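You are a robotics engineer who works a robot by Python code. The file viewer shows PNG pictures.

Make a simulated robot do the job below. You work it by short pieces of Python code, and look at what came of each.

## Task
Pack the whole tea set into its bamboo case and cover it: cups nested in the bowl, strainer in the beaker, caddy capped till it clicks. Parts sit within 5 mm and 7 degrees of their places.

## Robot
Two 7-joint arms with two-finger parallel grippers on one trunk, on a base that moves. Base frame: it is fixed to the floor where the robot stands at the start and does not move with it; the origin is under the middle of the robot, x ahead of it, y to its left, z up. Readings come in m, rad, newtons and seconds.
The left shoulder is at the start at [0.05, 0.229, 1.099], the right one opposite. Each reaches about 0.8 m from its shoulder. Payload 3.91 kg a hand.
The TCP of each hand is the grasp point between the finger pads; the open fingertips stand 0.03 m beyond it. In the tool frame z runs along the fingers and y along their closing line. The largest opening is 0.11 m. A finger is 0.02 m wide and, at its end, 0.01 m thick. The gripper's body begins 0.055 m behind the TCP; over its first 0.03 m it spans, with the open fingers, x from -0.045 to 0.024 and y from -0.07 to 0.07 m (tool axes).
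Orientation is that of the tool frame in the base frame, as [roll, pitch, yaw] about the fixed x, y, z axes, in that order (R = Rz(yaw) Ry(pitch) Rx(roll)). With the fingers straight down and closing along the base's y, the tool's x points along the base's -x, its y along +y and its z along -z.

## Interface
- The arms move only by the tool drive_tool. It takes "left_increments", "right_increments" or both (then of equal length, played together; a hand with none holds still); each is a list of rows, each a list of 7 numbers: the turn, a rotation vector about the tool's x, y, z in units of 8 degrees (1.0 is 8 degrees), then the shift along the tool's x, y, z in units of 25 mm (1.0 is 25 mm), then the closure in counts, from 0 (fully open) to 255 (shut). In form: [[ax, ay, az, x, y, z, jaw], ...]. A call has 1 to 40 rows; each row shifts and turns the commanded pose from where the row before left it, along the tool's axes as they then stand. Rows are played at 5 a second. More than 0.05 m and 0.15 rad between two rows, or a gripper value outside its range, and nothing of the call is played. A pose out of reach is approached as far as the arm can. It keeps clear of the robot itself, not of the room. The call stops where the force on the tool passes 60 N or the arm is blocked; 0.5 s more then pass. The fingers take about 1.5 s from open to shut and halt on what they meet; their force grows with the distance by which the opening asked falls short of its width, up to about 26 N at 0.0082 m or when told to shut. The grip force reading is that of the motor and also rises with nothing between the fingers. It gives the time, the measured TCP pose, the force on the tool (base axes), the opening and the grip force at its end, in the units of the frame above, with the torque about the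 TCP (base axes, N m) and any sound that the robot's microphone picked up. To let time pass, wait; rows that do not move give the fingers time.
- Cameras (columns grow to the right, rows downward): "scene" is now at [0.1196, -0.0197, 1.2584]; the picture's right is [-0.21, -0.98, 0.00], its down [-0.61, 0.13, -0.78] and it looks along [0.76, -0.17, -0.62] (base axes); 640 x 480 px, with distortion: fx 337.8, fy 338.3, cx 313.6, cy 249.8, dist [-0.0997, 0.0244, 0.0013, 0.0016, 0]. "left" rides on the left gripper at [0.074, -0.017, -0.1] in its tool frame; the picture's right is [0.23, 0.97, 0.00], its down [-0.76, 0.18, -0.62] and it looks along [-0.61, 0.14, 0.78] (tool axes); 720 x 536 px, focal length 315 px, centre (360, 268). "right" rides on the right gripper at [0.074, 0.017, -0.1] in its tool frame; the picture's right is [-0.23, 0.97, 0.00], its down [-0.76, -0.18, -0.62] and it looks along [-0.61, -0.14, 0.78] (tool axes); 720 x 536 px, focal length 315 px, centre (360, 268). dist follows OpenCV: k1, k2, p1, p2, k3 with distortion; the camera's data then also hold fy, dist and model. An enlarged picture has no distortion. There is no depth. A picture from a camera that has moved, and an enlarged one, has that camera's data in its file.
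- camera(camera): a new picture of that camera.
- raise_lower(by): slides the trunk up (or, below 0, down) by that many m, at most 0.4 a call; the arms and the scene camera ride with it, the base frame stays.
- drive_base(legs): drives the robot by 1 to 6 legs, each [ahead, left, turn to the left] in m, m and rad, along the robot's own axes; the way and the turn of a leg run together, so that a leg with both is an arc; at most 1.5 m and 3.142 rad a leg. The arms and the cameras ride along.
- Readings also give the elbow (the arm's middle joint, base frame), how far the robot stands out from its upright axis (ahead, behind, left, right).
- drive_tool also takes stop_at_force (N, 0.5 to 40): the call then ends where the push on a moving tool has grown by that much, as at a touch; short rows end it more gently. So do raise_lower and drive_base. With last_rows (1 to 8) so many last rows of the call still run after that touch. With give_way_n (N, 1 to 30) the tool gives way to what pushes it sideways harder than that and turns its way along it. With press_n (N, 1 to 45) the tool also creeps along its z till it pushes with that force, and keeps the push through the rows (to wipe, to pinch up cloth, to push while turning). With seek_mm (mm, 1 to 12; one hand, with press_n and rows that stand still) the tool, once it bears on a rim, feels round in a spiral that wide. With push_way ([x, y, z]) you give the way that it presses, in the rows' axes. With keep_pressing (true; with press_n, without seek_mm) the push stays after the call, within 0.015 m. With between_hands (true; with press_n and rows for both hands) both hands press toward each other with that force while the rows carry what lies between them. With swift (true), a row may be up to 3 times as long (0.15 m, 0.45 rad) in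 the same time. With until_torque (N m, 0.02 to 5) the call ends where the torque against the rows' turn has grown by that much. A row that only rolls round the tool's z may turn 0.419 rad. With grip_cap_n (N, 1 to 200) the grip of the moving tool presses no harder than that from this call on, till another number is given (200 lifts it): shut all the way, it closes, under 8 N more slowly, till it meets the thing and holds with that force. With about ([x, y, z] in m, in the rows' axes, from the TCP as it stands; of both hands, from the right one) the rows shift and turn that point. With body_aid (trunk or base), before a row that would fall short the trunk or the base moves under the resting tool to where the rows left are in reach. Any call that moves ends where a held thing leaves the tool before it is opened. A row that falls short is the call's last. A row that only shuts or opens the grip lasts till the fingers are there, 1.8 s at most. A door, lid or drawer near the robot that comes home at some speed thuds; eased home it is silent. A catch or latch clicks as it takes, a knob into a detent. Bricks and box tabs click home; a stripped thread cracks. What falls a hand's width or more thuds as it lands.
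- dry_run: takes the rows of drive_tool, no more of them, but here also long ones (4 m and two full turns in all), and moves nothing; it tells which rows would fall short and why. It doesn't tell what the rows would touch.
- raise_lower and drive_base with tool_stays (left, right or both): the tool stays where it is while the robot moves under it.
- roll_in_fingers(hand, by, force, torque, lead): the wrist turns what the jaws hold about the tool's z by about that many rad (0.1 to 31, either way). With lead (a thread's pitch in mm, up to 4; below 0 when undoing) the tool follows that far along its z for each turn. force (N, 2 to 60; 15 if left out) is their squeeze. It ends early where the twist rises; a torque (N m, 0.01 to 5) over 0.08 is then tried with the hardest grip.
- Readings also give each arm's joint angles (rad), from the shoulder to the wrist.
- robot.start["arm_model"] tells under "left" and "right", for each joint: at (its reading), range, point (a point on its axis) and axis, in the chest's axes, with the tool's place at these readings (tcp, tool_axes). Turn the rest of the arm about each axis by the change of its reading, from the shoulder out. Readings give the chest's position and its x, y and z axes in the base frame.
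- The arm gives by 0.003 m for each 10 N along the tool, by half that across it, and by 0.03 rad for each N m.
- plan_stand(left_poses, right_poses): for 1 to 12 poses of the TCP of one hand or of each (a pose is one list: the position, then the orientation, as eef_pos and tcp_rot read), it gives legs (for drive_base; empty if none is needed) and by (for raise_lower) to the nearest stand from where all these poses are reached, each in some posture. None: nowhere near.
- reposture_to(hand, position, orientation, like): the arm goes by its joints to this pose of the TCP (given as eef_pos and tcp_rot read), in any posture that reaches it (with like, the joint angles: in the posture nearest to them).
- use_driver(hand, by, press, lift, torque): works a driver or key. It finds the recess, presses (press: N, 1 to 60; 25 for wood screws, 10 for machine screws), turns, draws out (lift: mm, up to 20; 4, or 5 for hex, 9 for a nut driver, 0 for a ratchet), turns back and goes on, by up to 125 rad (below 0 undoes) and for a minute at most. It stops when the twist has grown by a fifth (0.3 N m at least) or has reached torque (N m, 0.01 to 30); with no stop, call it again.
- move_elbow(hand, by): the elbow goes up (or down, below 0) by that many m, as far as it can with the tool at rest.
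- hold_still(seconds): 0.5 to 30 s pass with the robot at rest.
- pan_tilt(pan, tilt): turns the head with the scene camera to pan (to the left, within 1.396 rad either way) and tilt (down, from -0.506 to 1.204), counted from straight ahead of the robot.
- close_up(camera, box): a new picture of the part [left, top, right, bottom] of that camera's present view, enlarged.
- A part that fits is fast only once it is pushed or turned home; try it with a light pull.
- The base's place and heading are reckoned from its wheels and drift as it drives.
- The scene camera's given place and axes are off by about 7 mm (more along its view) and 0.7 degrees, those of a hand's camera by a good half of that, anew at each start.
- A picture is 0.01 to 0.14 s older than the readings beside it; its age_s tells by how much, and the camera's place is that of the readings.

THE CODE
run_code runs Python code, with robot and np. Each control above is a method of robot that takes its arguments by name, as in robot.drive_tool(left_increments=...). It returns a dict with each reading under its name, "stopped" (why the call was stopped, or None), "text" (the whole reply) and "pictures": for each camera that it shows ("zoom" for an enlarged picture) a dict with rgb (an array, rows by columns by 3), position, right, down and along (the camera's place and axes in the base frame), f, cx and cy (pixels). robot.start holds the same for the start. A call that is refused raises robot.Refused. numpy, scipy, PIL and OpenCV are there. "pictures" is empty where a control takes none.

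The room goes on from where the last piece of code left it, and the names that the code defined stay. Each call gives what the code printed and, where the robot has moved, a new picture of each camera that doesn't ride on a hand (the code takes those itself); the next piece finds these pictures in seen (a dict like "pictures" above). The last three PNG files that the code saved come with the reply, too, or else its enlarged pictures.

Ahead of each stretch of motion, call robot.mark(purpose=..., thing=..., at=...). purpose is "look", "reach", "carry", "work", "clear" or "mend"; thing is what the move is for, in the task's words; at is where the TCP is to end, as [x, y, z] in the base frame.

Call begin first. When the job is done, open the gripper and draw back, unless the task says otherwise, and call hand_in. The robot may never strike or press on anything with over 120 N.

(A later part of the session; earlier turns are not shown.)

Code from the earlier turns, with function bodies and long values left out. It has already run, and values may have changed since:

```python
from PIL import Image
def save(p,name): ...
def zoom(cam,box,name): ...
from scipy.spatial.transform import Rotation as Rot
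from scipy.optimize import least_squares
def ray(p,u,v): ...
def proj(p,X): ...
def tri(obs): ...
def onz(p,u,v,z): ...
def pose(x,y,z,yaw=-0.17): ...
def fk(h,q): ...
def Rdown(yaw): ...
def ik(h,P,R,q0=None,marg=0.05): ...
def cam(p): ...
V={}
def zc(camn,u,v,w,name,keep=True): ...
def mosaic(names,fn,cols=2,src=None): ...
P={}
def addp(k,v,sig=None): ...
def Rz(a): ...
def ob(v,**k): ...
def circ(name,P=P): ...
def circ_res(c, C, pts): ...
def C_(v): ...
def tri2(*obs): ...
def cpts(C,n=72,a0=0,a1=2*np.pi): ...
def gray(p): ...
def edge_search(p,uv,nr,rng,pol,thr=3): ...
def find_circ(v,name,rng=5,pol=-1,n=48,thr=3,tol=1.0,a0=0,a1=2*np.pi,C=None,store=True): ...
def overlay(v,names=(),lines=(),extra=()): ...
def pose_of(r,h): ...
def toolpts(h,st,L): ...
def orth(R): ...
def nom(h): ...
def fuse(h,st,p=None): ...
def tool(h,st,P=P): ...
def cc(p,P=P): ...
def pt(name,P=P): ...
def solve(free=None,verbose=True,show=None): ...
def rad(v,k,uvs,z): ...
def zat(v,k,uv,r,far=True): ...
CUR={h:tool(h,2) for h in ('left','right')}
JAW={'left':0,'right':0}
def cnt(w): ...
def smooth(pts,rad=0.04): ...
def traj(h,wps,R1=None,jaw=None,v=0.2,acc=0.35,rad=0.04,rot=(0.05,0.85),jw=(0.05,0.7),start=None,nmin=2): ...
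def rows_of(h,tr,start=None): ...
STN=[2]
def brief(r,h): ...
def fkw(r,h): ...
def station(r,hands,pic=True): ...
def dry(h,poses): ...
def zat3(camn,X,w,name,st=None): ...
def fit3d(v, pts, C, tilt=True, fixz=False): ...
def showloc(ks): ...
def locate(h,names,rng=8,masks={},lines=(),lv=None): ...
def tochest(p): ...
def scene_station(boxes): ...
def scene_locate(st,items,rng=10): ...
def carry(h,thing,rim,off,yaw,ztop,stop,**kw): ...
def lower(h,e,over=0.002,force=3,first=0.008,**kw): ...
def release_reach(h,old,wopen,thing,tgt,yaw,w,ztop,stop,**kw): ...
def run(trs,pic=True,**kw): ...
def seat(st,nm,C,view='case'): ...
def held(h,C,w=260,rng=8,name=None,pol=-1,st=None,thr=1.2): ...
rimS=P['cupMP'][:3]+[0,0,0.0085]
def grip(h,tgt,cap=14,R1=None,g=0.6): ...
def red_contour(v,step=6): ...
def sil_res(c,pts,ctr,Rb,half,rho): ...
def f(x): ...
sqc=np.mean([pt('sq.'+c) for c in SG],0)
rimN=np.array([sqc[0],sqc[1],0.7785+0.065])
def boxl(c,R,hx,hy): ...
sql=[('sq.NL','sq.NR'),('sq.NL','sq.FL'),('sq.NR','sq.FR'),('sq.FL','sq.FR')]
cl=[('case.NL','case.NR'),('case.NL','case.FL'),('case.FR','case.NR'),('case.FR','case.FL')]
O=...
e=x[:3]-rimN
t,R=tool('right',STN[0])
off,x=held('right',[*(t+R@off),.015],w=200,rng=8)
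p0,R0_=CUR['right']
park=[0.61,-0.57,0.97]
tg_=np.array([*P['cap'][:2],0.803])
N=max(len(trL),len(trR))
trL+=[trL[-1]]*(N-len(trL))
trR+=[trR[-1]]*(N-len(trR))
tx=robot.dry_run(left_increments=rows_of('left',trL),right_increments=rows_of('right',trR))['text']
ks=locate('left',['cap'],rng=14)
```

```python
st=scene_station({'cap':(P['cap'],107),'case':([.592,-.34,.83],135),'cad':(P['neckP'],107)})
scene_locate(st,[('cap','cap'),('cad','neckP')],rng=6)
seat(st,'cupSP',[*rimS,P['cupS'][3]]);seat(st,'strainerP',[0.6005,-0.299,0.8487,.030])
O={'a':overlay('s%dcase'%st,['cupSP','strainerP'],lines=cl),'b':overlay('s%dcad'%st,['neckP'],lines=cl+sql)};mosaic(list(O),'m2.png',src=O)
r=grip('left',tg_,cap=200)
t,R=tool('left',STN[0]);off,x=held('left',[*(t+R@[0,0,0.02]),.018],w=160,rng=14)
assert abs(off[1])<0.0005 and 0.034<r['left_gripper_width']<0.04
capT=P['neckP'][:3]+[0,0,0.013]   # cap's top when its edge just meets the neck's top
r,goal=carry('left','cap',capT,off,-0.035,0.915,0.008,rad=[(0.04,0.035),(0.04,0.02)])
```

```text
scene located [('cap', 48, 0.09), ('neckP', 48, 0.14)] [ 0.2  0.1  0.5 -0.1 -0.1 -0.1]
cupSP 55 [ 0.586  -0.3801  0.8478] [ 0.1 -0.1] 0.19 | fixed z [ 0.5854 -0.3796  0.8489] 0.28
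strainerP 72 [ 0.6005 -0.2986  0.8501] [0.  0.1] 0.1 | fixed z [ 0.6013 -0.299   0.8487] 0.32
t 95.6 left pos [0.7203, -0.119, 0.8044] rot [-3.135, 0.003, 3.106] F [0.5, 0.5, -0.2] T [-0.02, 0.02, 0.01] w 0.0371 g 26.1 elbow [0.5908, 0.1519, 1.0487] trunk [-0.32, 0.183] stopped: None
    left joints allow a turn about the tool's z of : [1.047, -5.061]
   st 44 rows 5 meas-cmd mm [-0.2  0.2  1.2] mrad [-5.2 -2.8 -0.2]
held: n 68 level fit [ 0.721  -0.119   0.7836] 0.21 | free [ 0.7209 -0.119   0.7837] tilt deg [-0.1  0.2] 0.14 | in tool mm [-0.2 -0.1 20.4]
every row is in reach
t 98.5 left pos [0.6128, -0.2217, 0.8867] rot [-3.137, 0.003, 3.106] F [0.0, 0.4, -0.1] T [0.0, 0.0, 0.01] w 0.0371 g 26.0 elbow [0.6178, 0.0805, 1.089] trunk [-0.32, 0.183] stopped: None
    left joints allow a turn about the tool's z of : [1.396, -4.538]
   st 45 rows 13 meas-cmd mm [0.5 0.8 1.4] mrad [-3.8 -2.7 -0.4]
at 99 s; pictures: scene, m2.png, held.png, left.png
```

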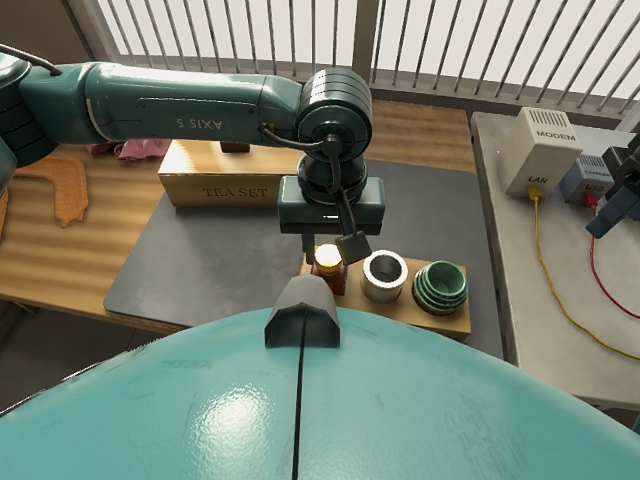

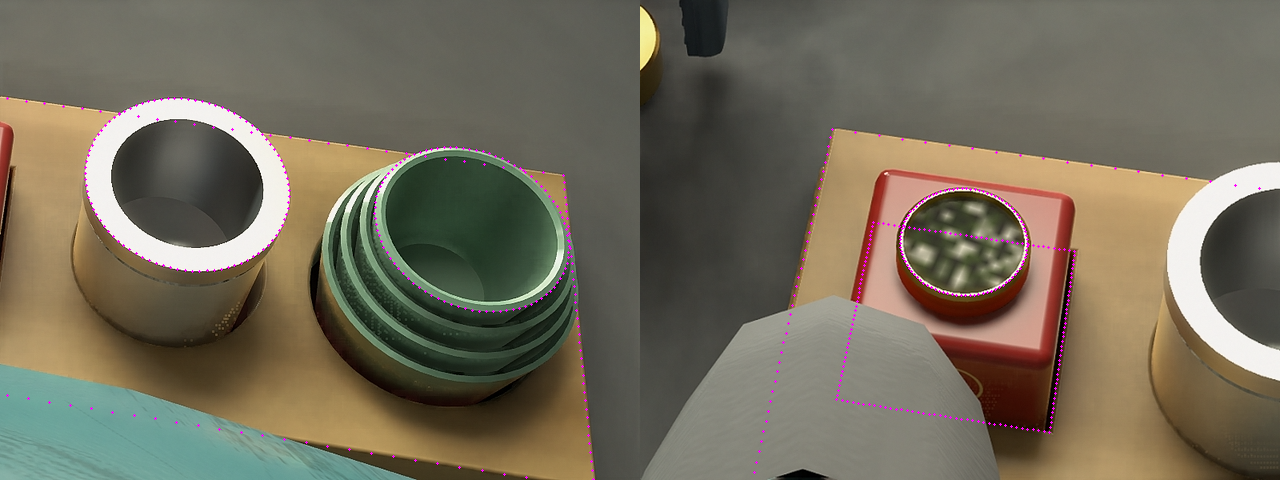

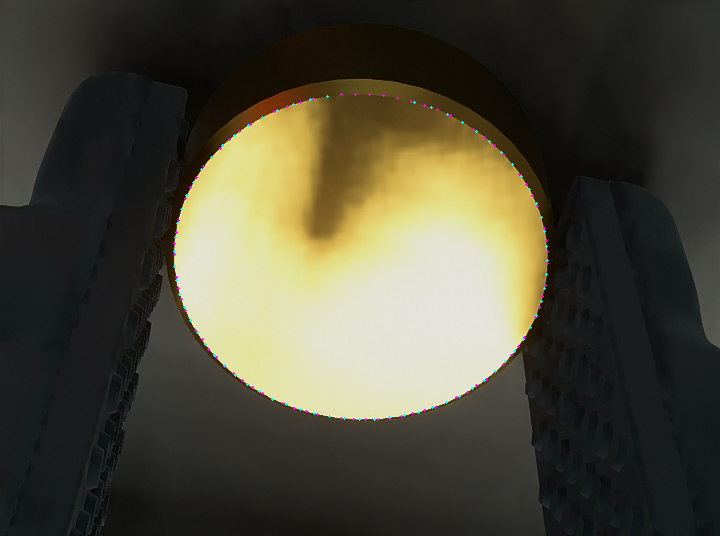

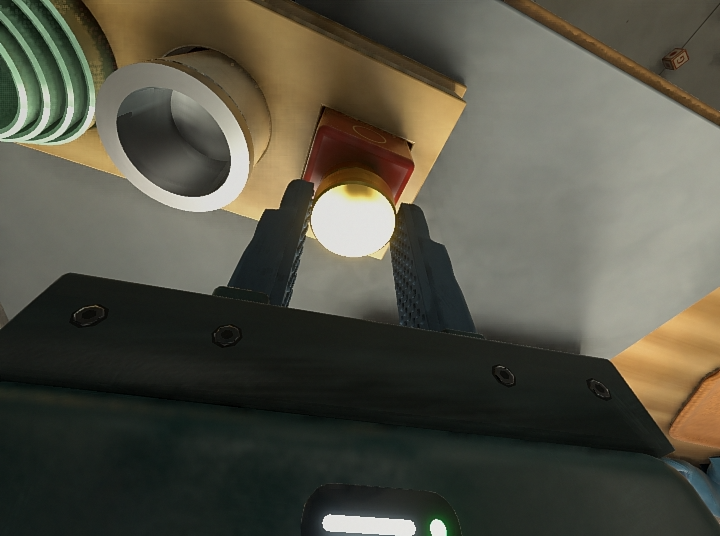

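```python
P['strainerP'][:3]=[0.6005,-0.2986,0.8500];P['cupSP'][:3]=[0.586,-0.3801,0.848]
ks=locate('left',['strainerP'],rng=14)
t,R=tool('left',45);off,x=held('left',[*(t+R@off),.018],w=160,rng=6);print('err',(x[:3]-capT)*1e3)
zat3('left',P['neckP'][:3]-[.01,0,0],200,'l45cad')
st=scene_station({'case':([.592,-.34,.83],135),'cad':(P['neckP'],107)})
scene_locate(st,[('case','strainerP'),('case','cupSP')],rng=6)
seat(st,'capH',[*x[:3],.018],view='cad')
Rc=Rz(P['case'][2])
O={'a':overlay('l45cad',['neckP'],lines=sql+cl+boxl(P['neckP'][:3]-[0,0,.009],Rc,.024,.024)),'b':overlay('l45strainerP',['strainerP']),'c':overlay('s%dcad'%st,['neckP','capH'],lines=cl+sql)};mosaic(list(O),'m1.png',src=O)
```

```text
located [('strainerP', 36, 0.15)] corr [ 0.1  0.  -0.1 -0.6  1.  -0.2] tcp [ 0.6122 -0.2204  0.8862] -cmd mm [-0.2  1.8  1.2]
held: n 69 level fit [ 0.6125 -0.2206  0.8656] 0.2 | free [ 0.6124 -0.2206  0.8657] tilt deg [-0.   0.2] 0.15 | in tool mm [-0.2 -0.1 20.4]
err [-0.1024  1.7078  9.1926]
scene located [('strainerP', 45, 0.17), ('cupSP', 40, 0.26)] [-0.6  0.5  1.2 -0.2  0.1  0.2]
capH 58 [ 0.6119 -0.2206  0.8662] [-0.2  0.3] 0.17 | fixed z [ 0.6122 -0.2206  0.8657] 0.19
at 99 s; pictures: held.png, m1.png
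```

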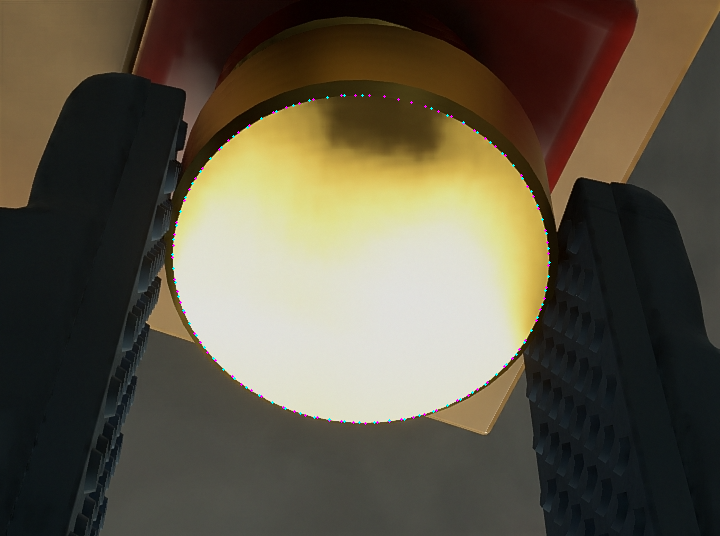

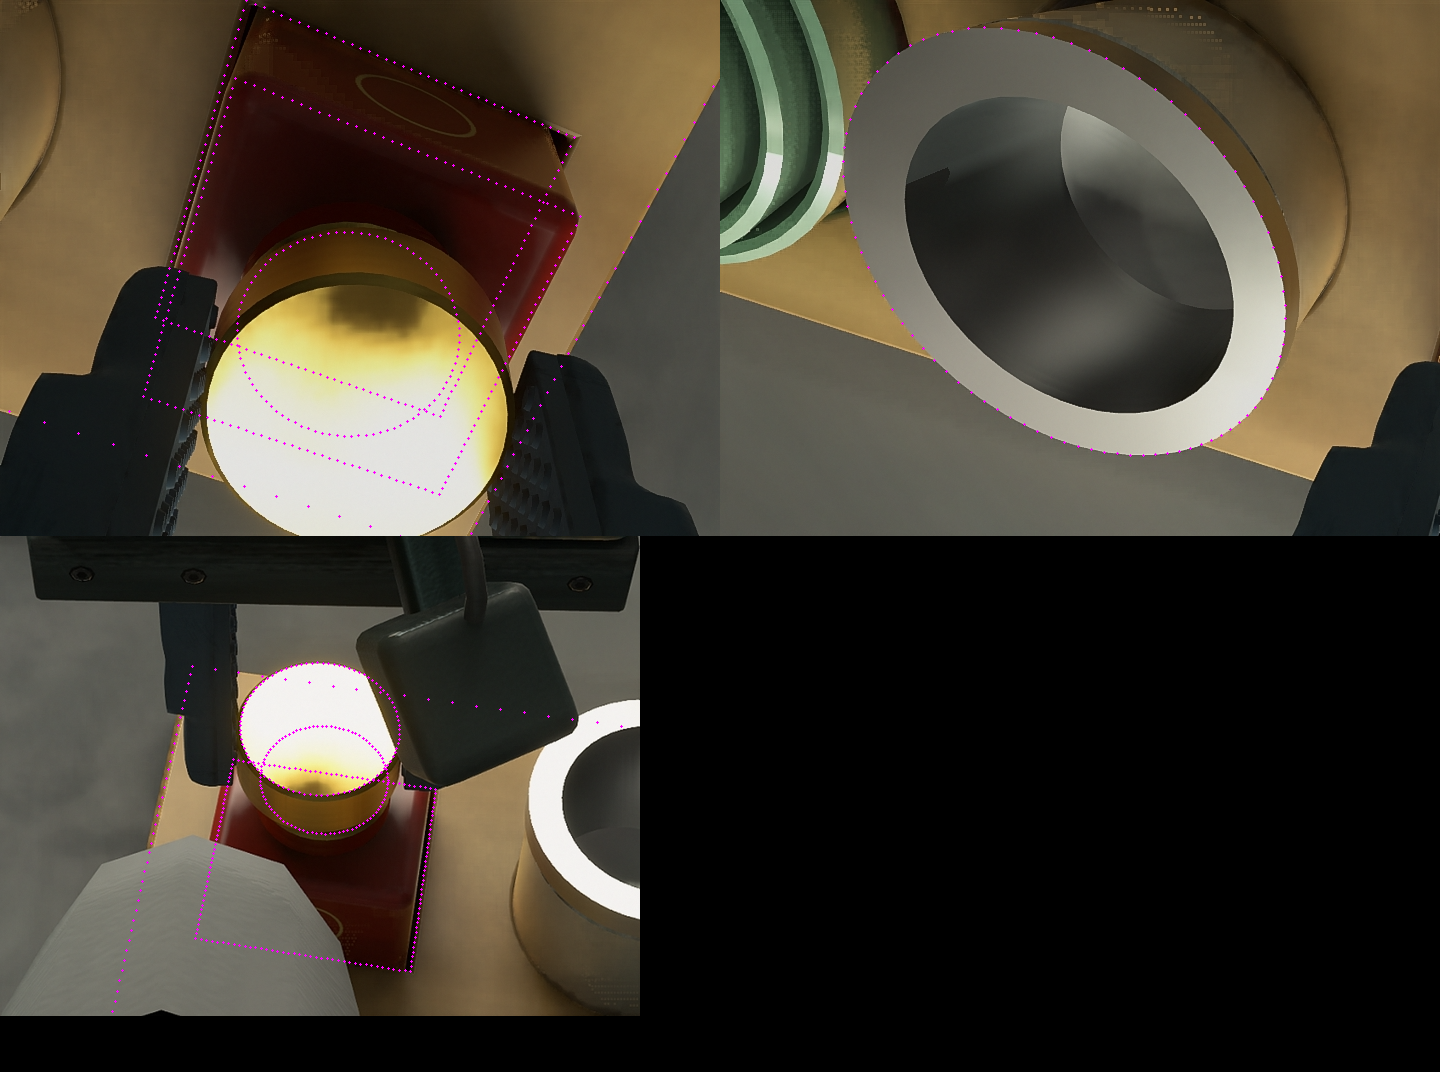

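```python
e=x[:3]-capT;e[:2]*=0.85;e[2]+=0.008
r=lower('left',e,first=0.005,force=4,over=0.001,pic=False)
ks=locate('left',['strainerP'],rng=14)
t,R=tool('left',STN[0]);off,x=held('left',[*(t+R@off),.018],w=200,rng=6);print('err',(x[:3]-capT)*1e3)
```

```text
t 100.1 left pos [0.6118, -0.2229, 0.8714] rot [-3.135, 0.003, 3.106] F [-0.9, -0.5, 0.2] T [0.02, 0.02, -0.03] w 0.0371 g 25.8 elbow [0.6216, 0.0774, 1.083] trunk [-0.32, 0.183] stopped: stopped in row 5 (left hand): the force on the tool changed by as much as was asked; the commanded pose now lies on the row's line, as far along as the tool got
    left joints allow a turn about the tool's z of : [1.396, -4.538]
    stopped in row 5 (left hand) : the force on the tool changed by as much as was asked; the commanded pose now lies on the row's line, as far along as the tool got
   st 47 rows 5 meas-cmd mm [-0.5  0.8  4.2] mrad [-5.5 -3.4  0.1]
located [('strainerP', 38, 0.22)] corr [-0.  -0.1  0.   0.2  0.4  0.6] tcp [ 0.6122 -0.2225  0.8716] -cmd mm [0.2 0.4 0.6]
held: n 72 level fit [ 0.6125 -0.2228  0.8511] 0.17 | free [ 0.6124 -0.2228  0.8512] tilt deg [-0.1  0.2] 0.12 | in tool mm [-0.2 -0.1 20.4]
err [-0.0972 -0.4698 -5.3341]
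at 100 s; pictures: scene, held.png
```

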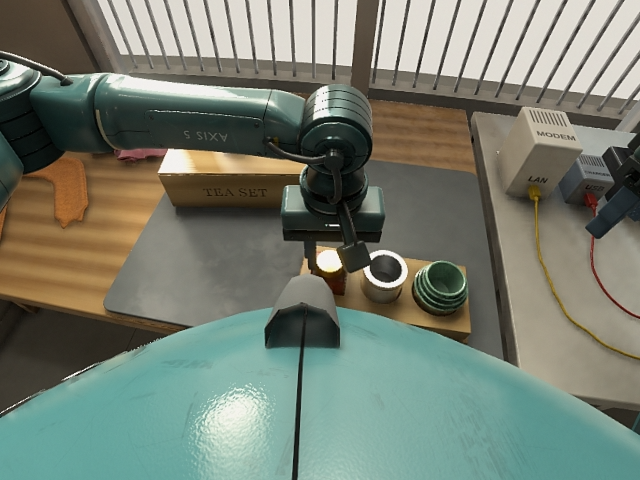

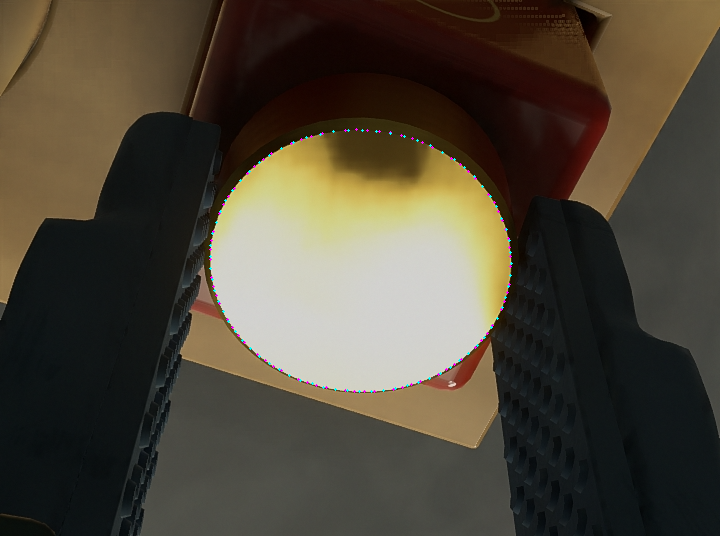

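```python
p0,R0_=CUR['left']
robot.mark(purpose='work',thing='cap',at=(p0-[0,0,0.003]).tolist())
r=run({'left':[(p0,R0_,255.)]*3},press_n=22,pic=False);print(r['text'])
ks=locate('left',['strainerP'],rng=14)
t,R=tool('left',STN[0]);off,x=held('left',[*(t+R@off),.018],w=200,rng=12);print('err',(x[:3]-capT)*1e3)
```

```text
t 101.0 left pos [0.6122, -0.2231, 0.8702] rot [-3.137, 0.007, 3.107] F [-1.8, 3.5, 21.5] T [0.14, 0.03, 0.07] w 0.0371 g 26.2 elbow [0.6189, 0.0769, 1.0813] trunk [-0.32, 0.183] stopped: None
    left_mean force : [-0.95, 2.24, 14.35]
    right_mean force : [0.18, -0.06, 0.0]
    left joints allow a turn about the tool's z of : [1.396, -4.538]
    heard : snap
   st 48 rows 3 meas-cmd mm [ 0.5 -0.1 -0.8] mrad [-4.3 -7.2  0.4]
time_s: 101.0
left_eef_pos: [0.6122, -0.2231, 0.8702]
left_tcp_rot: [-3.137, 0.007, 3.107]
left_contact_force: [-1.8, 3.5, 21.5]
left_mean force: [-0.95, 2.24, 14.35]
left_ft_torque: [0.14, 0.03, 0.07]
left_gripper_width: 0.0371
left_grasp_force: 26.2
left_joint angles: [1.513, 0.229, -1.646, 1.874, -1.656, 1.501, -1.517]
left_elbow: [0.6189, 0.0769, 1.0813]
right_eef_pos: [0.6059, -0.5703, 0.9685]
right_tcp_rot: [-3.136, 0.005, -2.746]
right_contact_force: [0.0, -0.4, -0.4]
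right_mean force: [0.18, -0.06, 0.0]
right_ft_torque: [0.02, 0.03, 0.05]
right_gripper_width: 0.0611
right_grasp_force: 0.0
right_joint angles: [1.827, 1.456, -1.642, 2.11, -1.456, 1.712, -2.882]
right_elbow: [0.3611, -0.7351, 1.1121]
left joints allow a turn about the tool's z of: [1.396, -4.538]
trunk travel left (down, up): [-0.32, 0.183]
robot x, y, heading: [0.2579, -0.1979, -0.013]
stands out: [0.411, 0.295, 0.33, 0.597]
chest position: [0.2594, -0.1989, 1.1006]
chest axes: [[1.0, -0.0073, 0.0014], [0.0073, 1.0, -0.0004], [-0.0014, 0.0004, 1.0]]
head pan, tilt: [0.0, 0.962]
heard: snap
located [('strainerP', 35, 0.12)] corr [-0.  -0.  -0.  -0.2  0.5  0.2] tcp [ 0.6122 -0.2224  0.8704] -cmd mm [-0.2  0.5  0.2]
held: n 72 level fit [ 0.6126 -0.2226  0.8499] 0.23 | free [ 0.6125 -0.2226  0.8501] tilt deg [0.  0.4] 0.13 | in tool mm [-0.2 -0.1 20.3]
err [-0.0068 -0.3337 -6.4216]
at 101 s; pictures: scene, held.png
```

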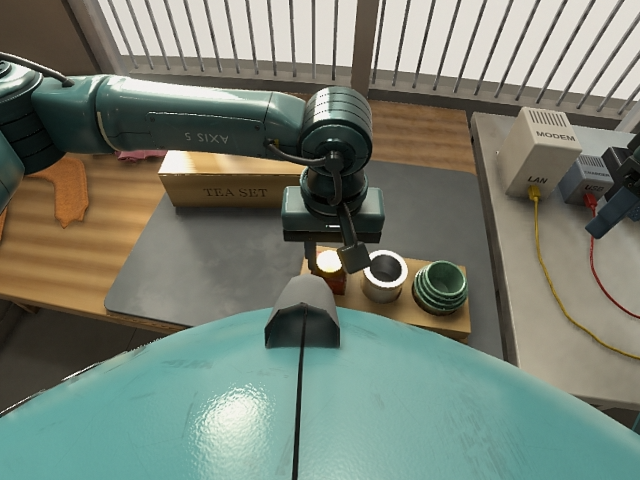

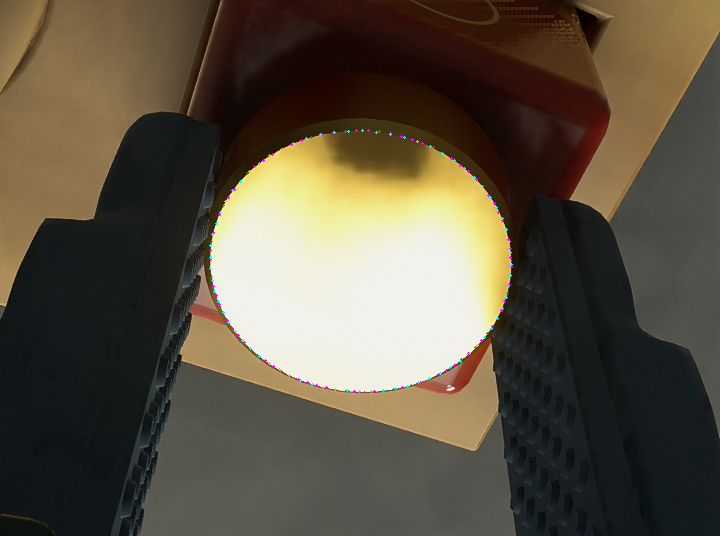

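```python
p0,R0_=CUR['left']
zat3('left',P['neckP'][:3]-[.015,0,0],200,'l48cad')
robot.mark(purpose='work',thing='cap',at=(p0+[0,0,0.006]).tolist())
r=run({'left':traj('left',[p0+[0,0,0.006]],v=0.02,acc=0.1)+[(p0+[0,0,0.006],R0_,255.)]*2},pic=False)
ks=locate('left',['strainerP'],rng=14)
t,R=tool('left',STN[0]);zat3('left',t+R@off-[.015,0,0.0065],200,'l49cad')
mosaic(['l48cad','l49cad'],'m1.png')
```

```text
t 102.1 left pos [0.6123, -0.2232, 0.8703] rot [-3.137, 0.007, 3.107] F [-0.9, 1.0, 6.9] T [0.08, -0.06, 0.04] w 0.0371 g 26.4 elbow [0.6189, 0.0769, 1.0813] trunk [-0.32, 0.183] stopped: None
    left_mean force : [-0.74, 1.03, 7.63]
    right_mean force : [0.06, -0.09, 0.03]
    left joints allow a turn about the tool's z of : [1.396, -4.538]
   st 49 rows 5 meas-cmd mm [ 0.1 -0.1 -5.9] mrad [-4.3 -6.5  0.2]
located [('strainerP', 36, 0.14)] corr [ 0.  -0.  -0.1 -0.3  0.6  0.2] tcp [ 0.6123 -0.2225  0.8704] -cmd mm [-0.2  0.5 -5.8]
at 102 s; pictures: scene, m1.png
```

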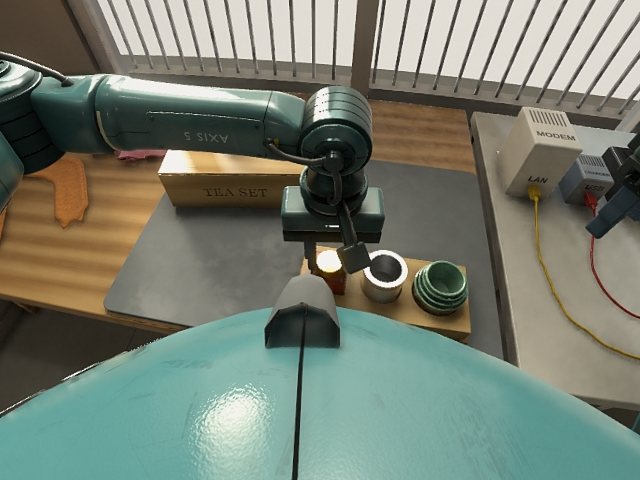

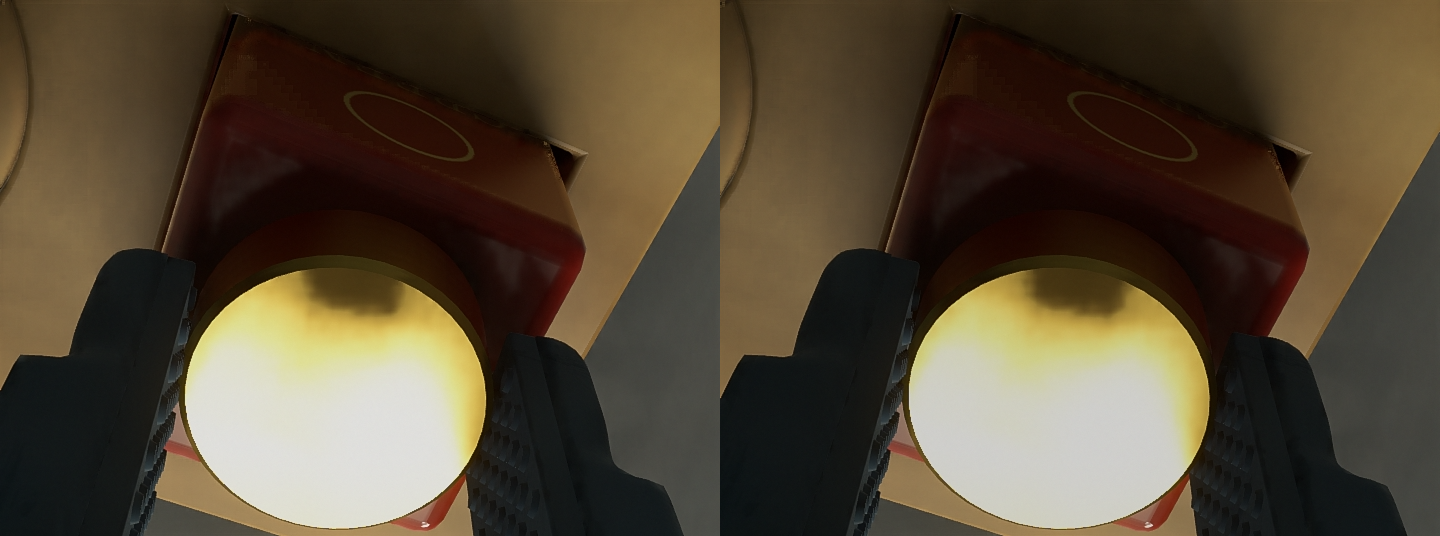

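```python
CUR['left']=(CUR['left'][0]-[0,0,0.009],CUR['left'][1]);p0,R0_=CUR['left']
r=run({'left':traj('left',[p0+[0,0,0.008]],v=0.02,acc=0.1)+[(p0+[0,0,0.008],R0_,255.)]*2},pic=False)
ks=locate('left',['strainerP'],rng=14)
t,R=tool('left',STN[0]);zat3('left',t+R@off-[.015,0,0.0065],200,'l50cad')
mosaic(['l49cad','l50cad'],'m1.png')
```

```text
t 103.4 left pos [0.613, -0.2224, 0.875] rot [-3.135, 0.001, 3.106] F [0.3, -0.4, -1.7] T [0.0, 0.0, 0.0] w 0.0371 g 26.3 elbow [0.616, 0.0778, 1.0843] trunk [-0.32, 0.183] stopped: None
    left_mean force : [0.0, -0.4, -0.57]
    right_mean force : [-0.2, 0.03, -0.07]
    left joints allow a turn about the tool's z of : [1.396, -4.538]
   st 50 rows 6 meas-cmd mm [ 0.3  0.9 -0.7] mrad [-5.5 -2.4  0.1]
located [('strainerP', 37, 0.2)] corr [-0.1 -0.  -0.1 -0.5 -0.3  1.1] tcp [ 0.6122 -0.2224  0.8756] -cmd mm [-0.2  0.5  0.4]
at 103 s; pictures: scene, m1.png
```

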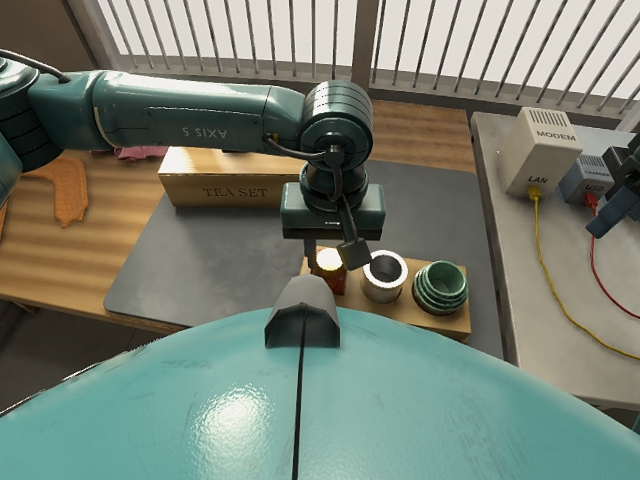

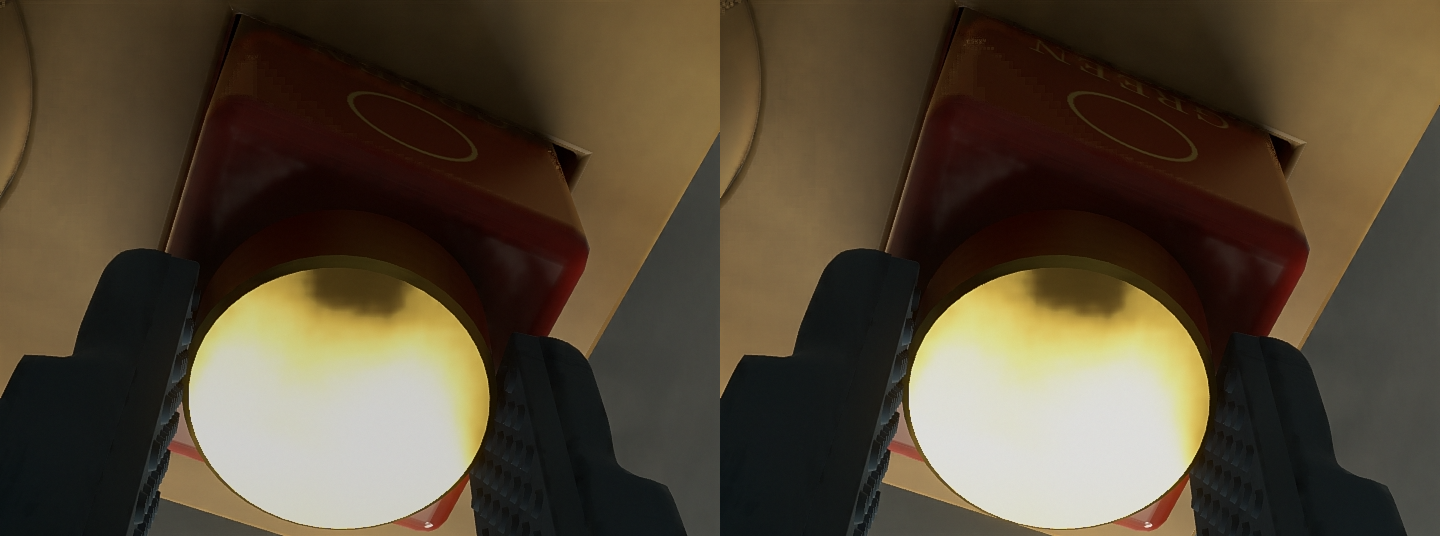

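```python
p0,R0_=CUR['left']
robot.mark(purpose='carry',thing='capped caddy',at=(p0-[0,0,0.005]).tolist())
r=run({'left':traj('left',[p0-[0,0,0.007]],v=0.015,acc=0.1)},stop_at_force=3,pic=False)
assert r['left_eef_pos'][2]<0.8725
cv_=P['cover'].copy();print(cv_,P['case']);ca=P['case'].copy()
tg_=np.array([cv_[0],cv_[1],cv_[3]+0.005+0.03]);y1=cv_[2]+np.pi/2;y2=ca[2]+np.pi/2
dry('left',[([*CUR['left'][0][:2],.93],-.035),([*tg_[:2],.94],y1),(tg_,y1),(tg_+[0,0,.11],y1),([ca[0],ca[1],tg_[2]+.11],y2),([ca[0],ca[1],tg_[2]+.005],y2)])
```

```text
t 104.8 left pos [0.6126, -0.2224, 0.8704] rot [-3.137, 0.001, 3.106] F [0.6, -0.1, 0.4] T [0.02, -0.05, -0.03] w 0.0371 g 25.6 elbow [0.6175, 0.077, 1.0807] trunk [-0.32, 0.183] stopped: stopped in row 4 (left hand): the force on the tool changed by as much as was asked; the commanded pose now lies on the row's line, as far along as the tool got
    left joints allow a turn about the tool's z of : [1.396, -4.538]
    stopped in row 4 (left hand) : the force on the tool changed by as much as was asked; the commanded pose now lies on the row's line, as far along as the tool got
   st 51 rows 4 meas-cmd mm [0.2 0.9 1.9] mrad [-4.1 -2.6 -0.4]
[ 0.8455 -0.0627 -0.0343  0.8532  0.119   0.2588] [ 0.5987 -0.3029 -0.1744  0.8034  0.109   0.2489]
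every row is in reach
at 105 s; pictures: scene
```

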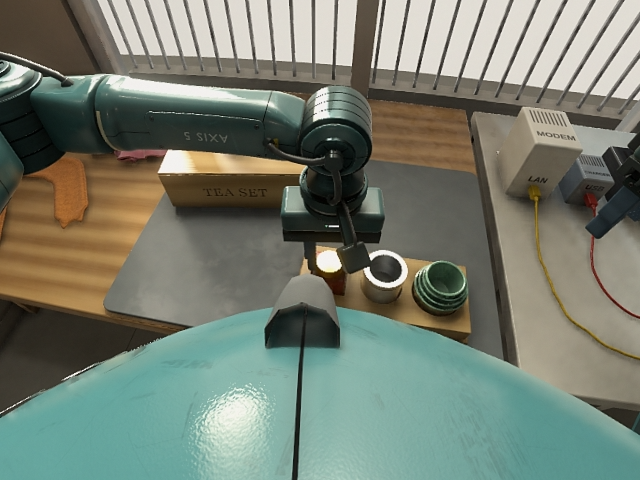

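```python
CUR['left']=(CUR['left'][0],Rot.from_rotvec([-0.002,-0.0026,0]).as_matrix()@CUR['left'][1])
p0,R0_=CUR['left']
robot.mark(purpose='clear',thing='cap',at=p0.tolist())
r=run({'left':[(p0,R0_,cnt(0.05))]},pic=False)
robot.mark(purpose='reach',thing='cover',at=tg_.tolist())
tr=traj('left',[[p0[0],p0[1],0.925],[tg_[0],tg_[1],0.965],tg_+[0,0,0.028]],Rdown(y1),jaw=cnt(0.045),rad=[(0.035,0.05),(0.06,0.035)],rot=(0.08,0.88),acc=0.3)
tr+=[tr[-1]]
r=run({'left':tr})
stc=STN[0]
zat3('left',[cv_[0],cv_[1],0.87],200,'lhandle')
covl=[('cov.NL','cov.NR'),('cov.NL','cov.FL'),('cov.FR','cov.NR'),('cov.FR','cov.FL')]
O={'a':overlay('l%d'%stc,lines=covl),'b':overlay('lhandle',lines=boxl(np.array([cv_[0],cv_[1],0.879]),Rz(cv_[2]),.007,.026))};mosaic(list(O),'m1.png',src=O)
```

```text
t 105.3 left pos [0.6125, -0.2224, 0.8704] rot [-3.137, 0.001, 3.106] F [0.6, -1.1, 0.5] T [0.01, 0.0, -0.01] w 0.0508 g 0.0 elbow [0.6175, 0.077, 1.0807] trunk [-0.32, 0.183] stopped: None
    left_mean force : [0.34, -0.02, 0.12]
    right_mean force : [0.09, 0.06, 0.1]
    left joints allow a turn about the tool's z of : [1.396, -4.538]
   st 52 rows 1 meas-cmd mm [-0.1 -0.   0. ] mrad [-2.1 -0.1 -0.4]
t 110.7 left pos [0.8472, -0.0639, 0.9173] rot [3.141, 0.003, -1.605] F [0.0, 0.0, 1.1] T [0.0, 0.01, 0.0] w 0.0445 g 0.0 elbow [0.6082, 0.1202, 1.1029] trunk [-0.32, 0.183] stopped: None
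    left joints allow a turn about the tool's z of : [2.094, -3.84]
   st 53 rows 26 meas-cmd mm [ 1.2 -0.8  1.3] mrad [ 2.3 -0.4  0.7]
at 111 s; pictures: scene, left.png, m1.png
```

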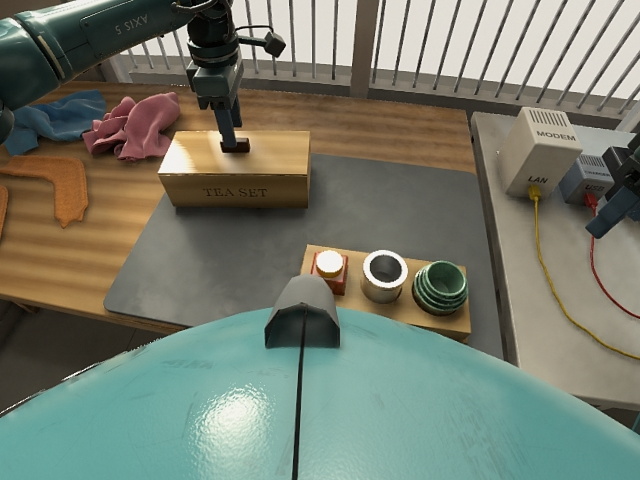

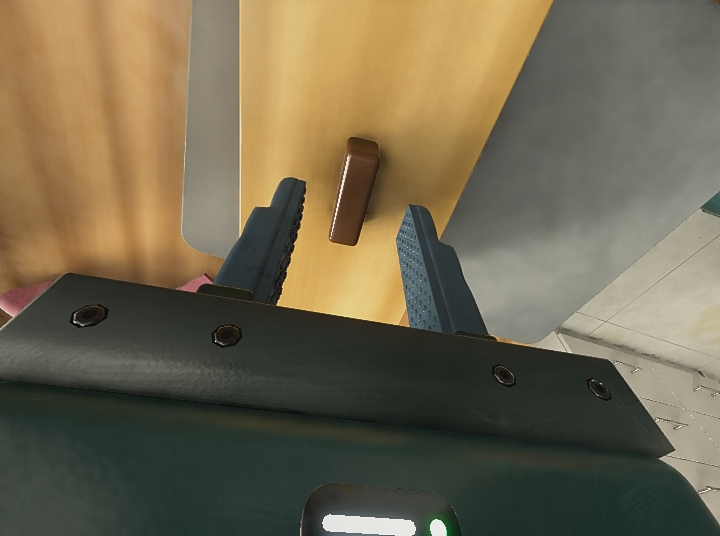

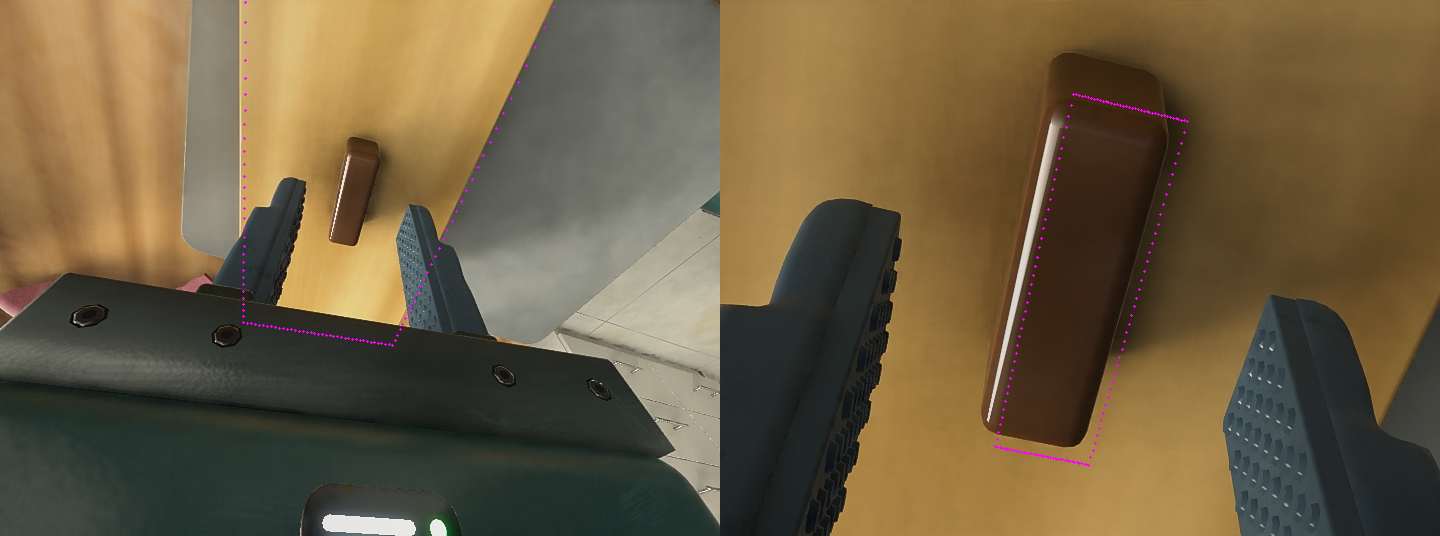

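```python
def find_line(v,A,B,rng=6,n=24,pol=0,inside=None,tr_=(0.04,0.96),tol=0.8,thr=2):
    c=C_(v);A=pt(A) if isinstance(A,str) else A;B=pt(B) if isinstance(B,str) else B
    uv=proj(c,A+np.linspace(*tr_,n)[:,None]*(B-A));t=uv[-1]-uv[0];t/=np.linalg.norm(t);nr=np.array([-t[1],t[0]])
    if inside is not None and (proj(c,inside)[0]-uv[0])@nr>0: nr=-nr
    pts=edge_search(V[v],uv,np.tile(nr,(n,1)),rng,pol,thr)
    if len(pts)<5: return np.zeros((0,2))
    s_=(pts-uv[0])@t;d_=(pts-uv[0])@nr;s_=(s_-s_.mean())/300
    f=least_squares(lambda x:x[0]+x[1]*s_-d_,[np.median(d_),0],loss='cauchy',f_scale=.4)
    return pts[np.abs(f.fun)<tol]
st=scene_station({'case':([.592,-.34,.83],135),'cad':(P['neckP'],107),'all':([.60,-.305,.81],195),'cover':([.83,-.063,.83],175)});sS=st
scene_locate(st,[('case','strainerP'),('case','cupSP')],rng=6)
seat(st,'capP',[*P['neckP'][:2],0.850,.018],view='cad')
for k_,ref in [('capP',sqc),('strainerP',P['pK']),('beakerP',P['pK']),('bowlP',P['pB']),('cupLP',P['pB']),('cupMP',P['pB']),('cupSP',P['pB'])]: print(k_,((P[k_][:2]-ref[:2])*1e3).round(1),P[k_][2])
sR=station(r,['right'],pic=False);ks=locate('right',['cupSP'],rng=14)
zat3('right',[.577,-.415,.795],230,'rend')
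O={'a':overlay('s%dall'%sS,lines=cl),'b':overlay('s%dcover'%sS,lines=covl+[('covb.NL','covb.NR')]),'c':overlay('rend',['cupSP','cupMP','cupLP','bowlP'],lines=cl),'d':V['s%dcad'%sS]['rgb']};mosaic(list(O),'m1.png',src=O)
for nm,X in [('lcf',(pt('cov.FL')+pt('cov.FR'))/2-[0,.03,0]),('lcn',(pt('cov.NL')+pt('cov.NR'))/2-[0,.03,0])]: zat3('left',X,260,nm,st=stc)
ctr=np.array([cv_[0],cv_[1],cv_[3]])
for v,a,b in [('lcf','cov.FL','cov.FR'),('lcn','cov.NL','cov.NR')]:
    p=find_line(v,a,b,rng=25,n=80,pol=-1,inside=ctr);X=np.array([Rz(-cv_[2])@(onz(C_(v),*u,cv_[3]-.0005)-ctr) for u in p]);print(v,len(p),np.polyfit(X[:,1],X[:,0],1),X[:,1].min(),X[:,1].max())
```

```text
scene located [('strainerP', 48, 0.17), ('cupSP', 40, 0.24)] [-0.6  0.4  1.2 -0.2  0.1  0.3]
capP 72 [ 0.6116 -0.2225  0.8509] [-0.1  0.3] 0.12 | fixed z [ 0.6122 -0.2225  0.85  ] 0.16
capP [-1.1 -0.2] 0.850000000659799
strainerP [0.8 1.4] 0.85
beakerP [-0.2  1.7] 0.8404999996260886
bowlP [ 0.2 -1.1] 0.8235000004059024
cupLP [ 0.3 -1.2] 0.8316
cupMP [ 0.3 -1.2] 0.8404
cupSP [ 0.4 -0.3] 0.848
located [('cupSP', 47, 0.18)] corr [ 0.2  0.1  0.2 -0.8 -0.1  0.2] tcp [ 0.6086 -0.5699  0.9689] -cmd mm [-1.4  0.1 -1.1]
lcf 22 [0.0015 0.0621] -0.061231926888870074 0.02043749034707809
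lcn 30 [ 0.0064 -0.0578] -0.0710037406020283 0.02236306782279463
at 111 s; pictures: m1.png
```

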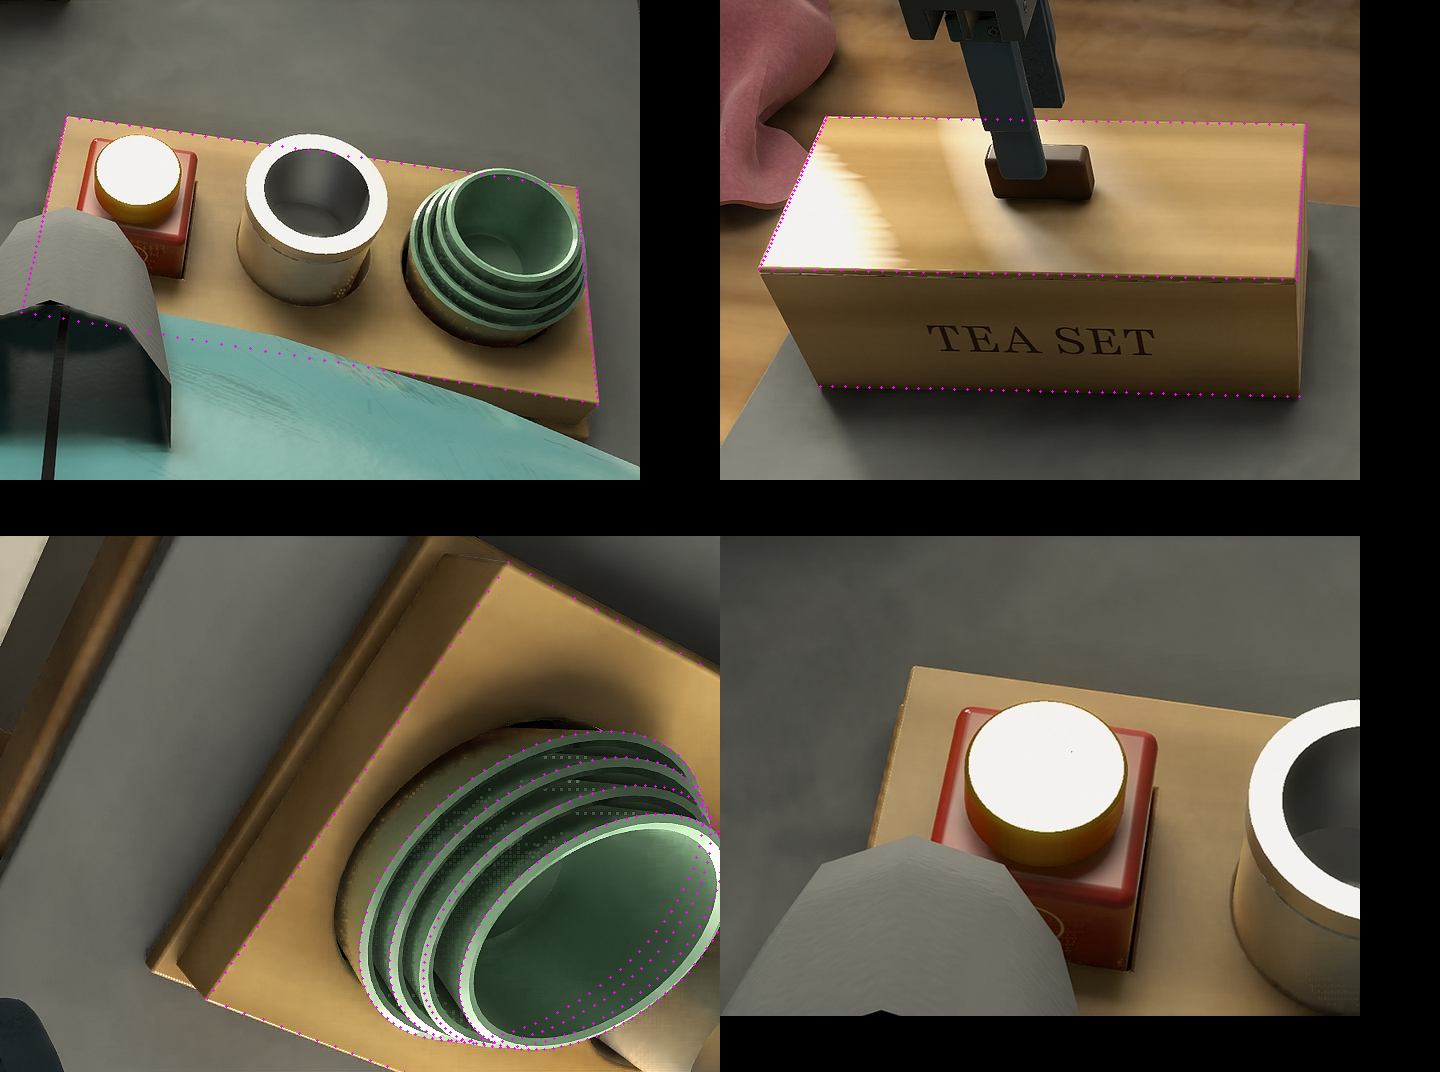

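```python
tr=traj('left',[tg_+[0.0008,0,-0.001]],Rdown(y1-0.003),v=0.06,acc=0.15);tr+=[(tr[-1][0],tr[-1][1],255.)]
r=run({'left':tr},grip_cap_n=200,pic=False)
stg=STN[0];t,R=tool('left',stg)
def cover_in_hand(st,guess):
    # guess: top centre in the tool frame; fits the two long edges and the handle's outline
    t,R=tool('left',st);ctr=t+R@guess;W,L=cv_[4],cv_[5];out=[]
    for nm,s in (('a',1),('b',-1)):
        v='l%dc%s'%(st,nm);zat3('left',ctr+R@[.03,s*W/2,0],260,v,st=st)
        p=find_line(v,ctr+R@[.075,s*W/2,0],ctr+R@[-.03,s*W/2,0],rng=25,n=40,pol=-1,inside=ctr);c=C_(v)
        X=[]
        for u in p:
            o,d=ray(c,*u);o=R.T@(o-t);d=R.T@d;X.append(o+d*(guess[2]+.0005-o[2])/d[2])
        X=np.array(X);out.append(np.polyfit(X[:,0],X[:,1],1));print(nm,len(p),out[-1])
    zat3('left',ctr-R@[0,0,.02],220,'l%dh'%st,st=st)
    return np.mean(out,0),out[0][1]-out[1][1]
g=R.T@(np.array([cv_[0]+.001,cv_[1],cv_[3]])-t);print(g)
print(cover_in_hand(stg,g))
Image.fromarray(overlay('l%dh'%stg,lines=boxl(t+R@[g[0],0,g[2]-.025],R,.025,.007)+boxl(t+R@[g[0],0,g[2]],R,.025,.007))).save('m1.png')
```

```text
t 112.6 left pos [0.8472, -0.0632, 0.887] rot [3.142, 0.002, -1.613] F [-0.9, -0.2, 0.5] T [0.02, -0.02, 0.05] w 0.0156 g 26.1 elbow [0.6093, 0.1231, 1.0905] trunk [-0.32, 0.183] stopped: None
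    left joints allow a turn about the tool's z of : [2.094, -3.84]
   st 56 rows 6 meas-cmd mm [ 0.7 -0.6 -0.1] mrad [ 2.5 -0.8 -3.9]
[-0.0005  0.0006  0.0339]
a 33 [0.0033 0.0593]
b 23 [-0.0108 -0.0598]
(array([-0.0037, -0.0003]), np.float64(0.11905534387842377))
at 113 s; pictures: scene, m1.png
```

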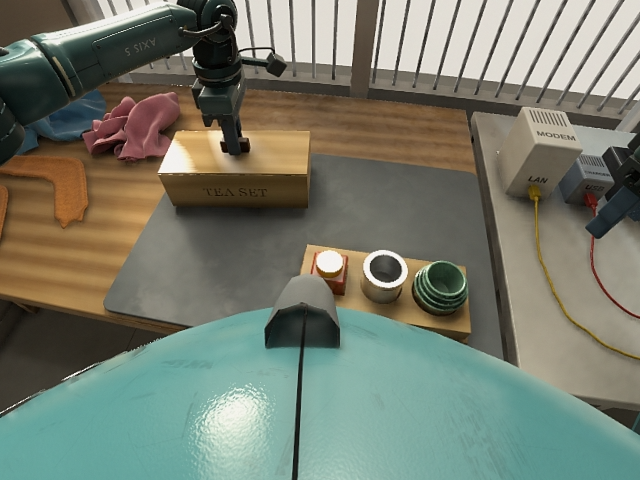

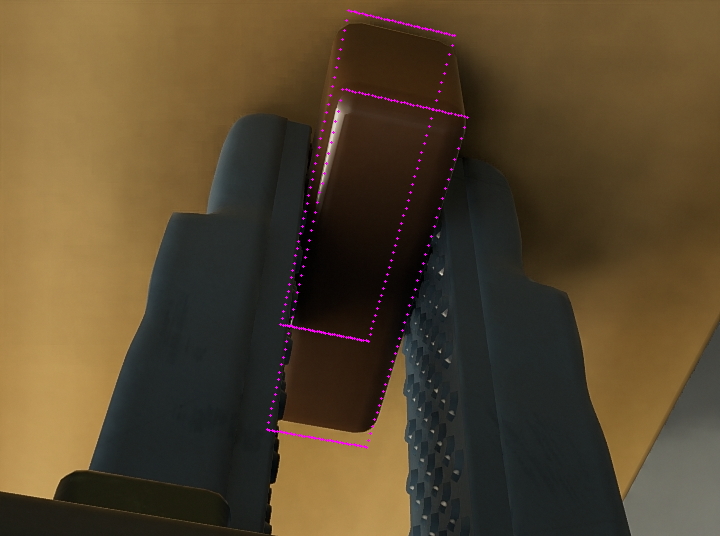

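```python
offc=np.array([-0.0005,-0.0002,0.0339]);topT=np.array([ca[0],ca[1],0.778+0.0832])
r,goal=carry('left','cover',topT,offc,y2,1.005,0.082,rad=[(0.07,0.07),(0.05,0.02)])
stg=STN[0];print(cover_in_hand(stg,offc));t,R=tool('left',stg)
Image.fromarray(overlay('l%dh'%stg,lines=boxl(t+R@[g[0],0,g[2]-.025],R,.025,.007)+boxl(t+R@[g[0],0,g[2]],R,.025,.007))).save('m1.png')
sR=station(r,['right'])
```

```text
every row is in reach
t 116.5 left pos [0.5984, -0.3039, 0.9776] rot [-3.14, 0.003, -1.748] F [-0.5, -0.1, -2.0] T [0.0, -0.01, -0.03] w 0.0155 g 25.9 elbow [0.6159, -0.004, 1.1542] trunk [-0.32, 0.183] stopped: None
    left joints allow a turn about the tool's z of : [2.967, -3.142]
   st 57 rows 19 meas-cmd mm [-0.2 -0.4  0.3] mrad [ 2.9 -2.2 -2.7]
a 21 [-0.      0.0594]
b 28 [-0.004 -0.06 ]
(array([-0.002 , -0.0003]), np.float64(0.11937457569371157))
at 117 s; pictures: scene, left.png, m1.png, right.png
```

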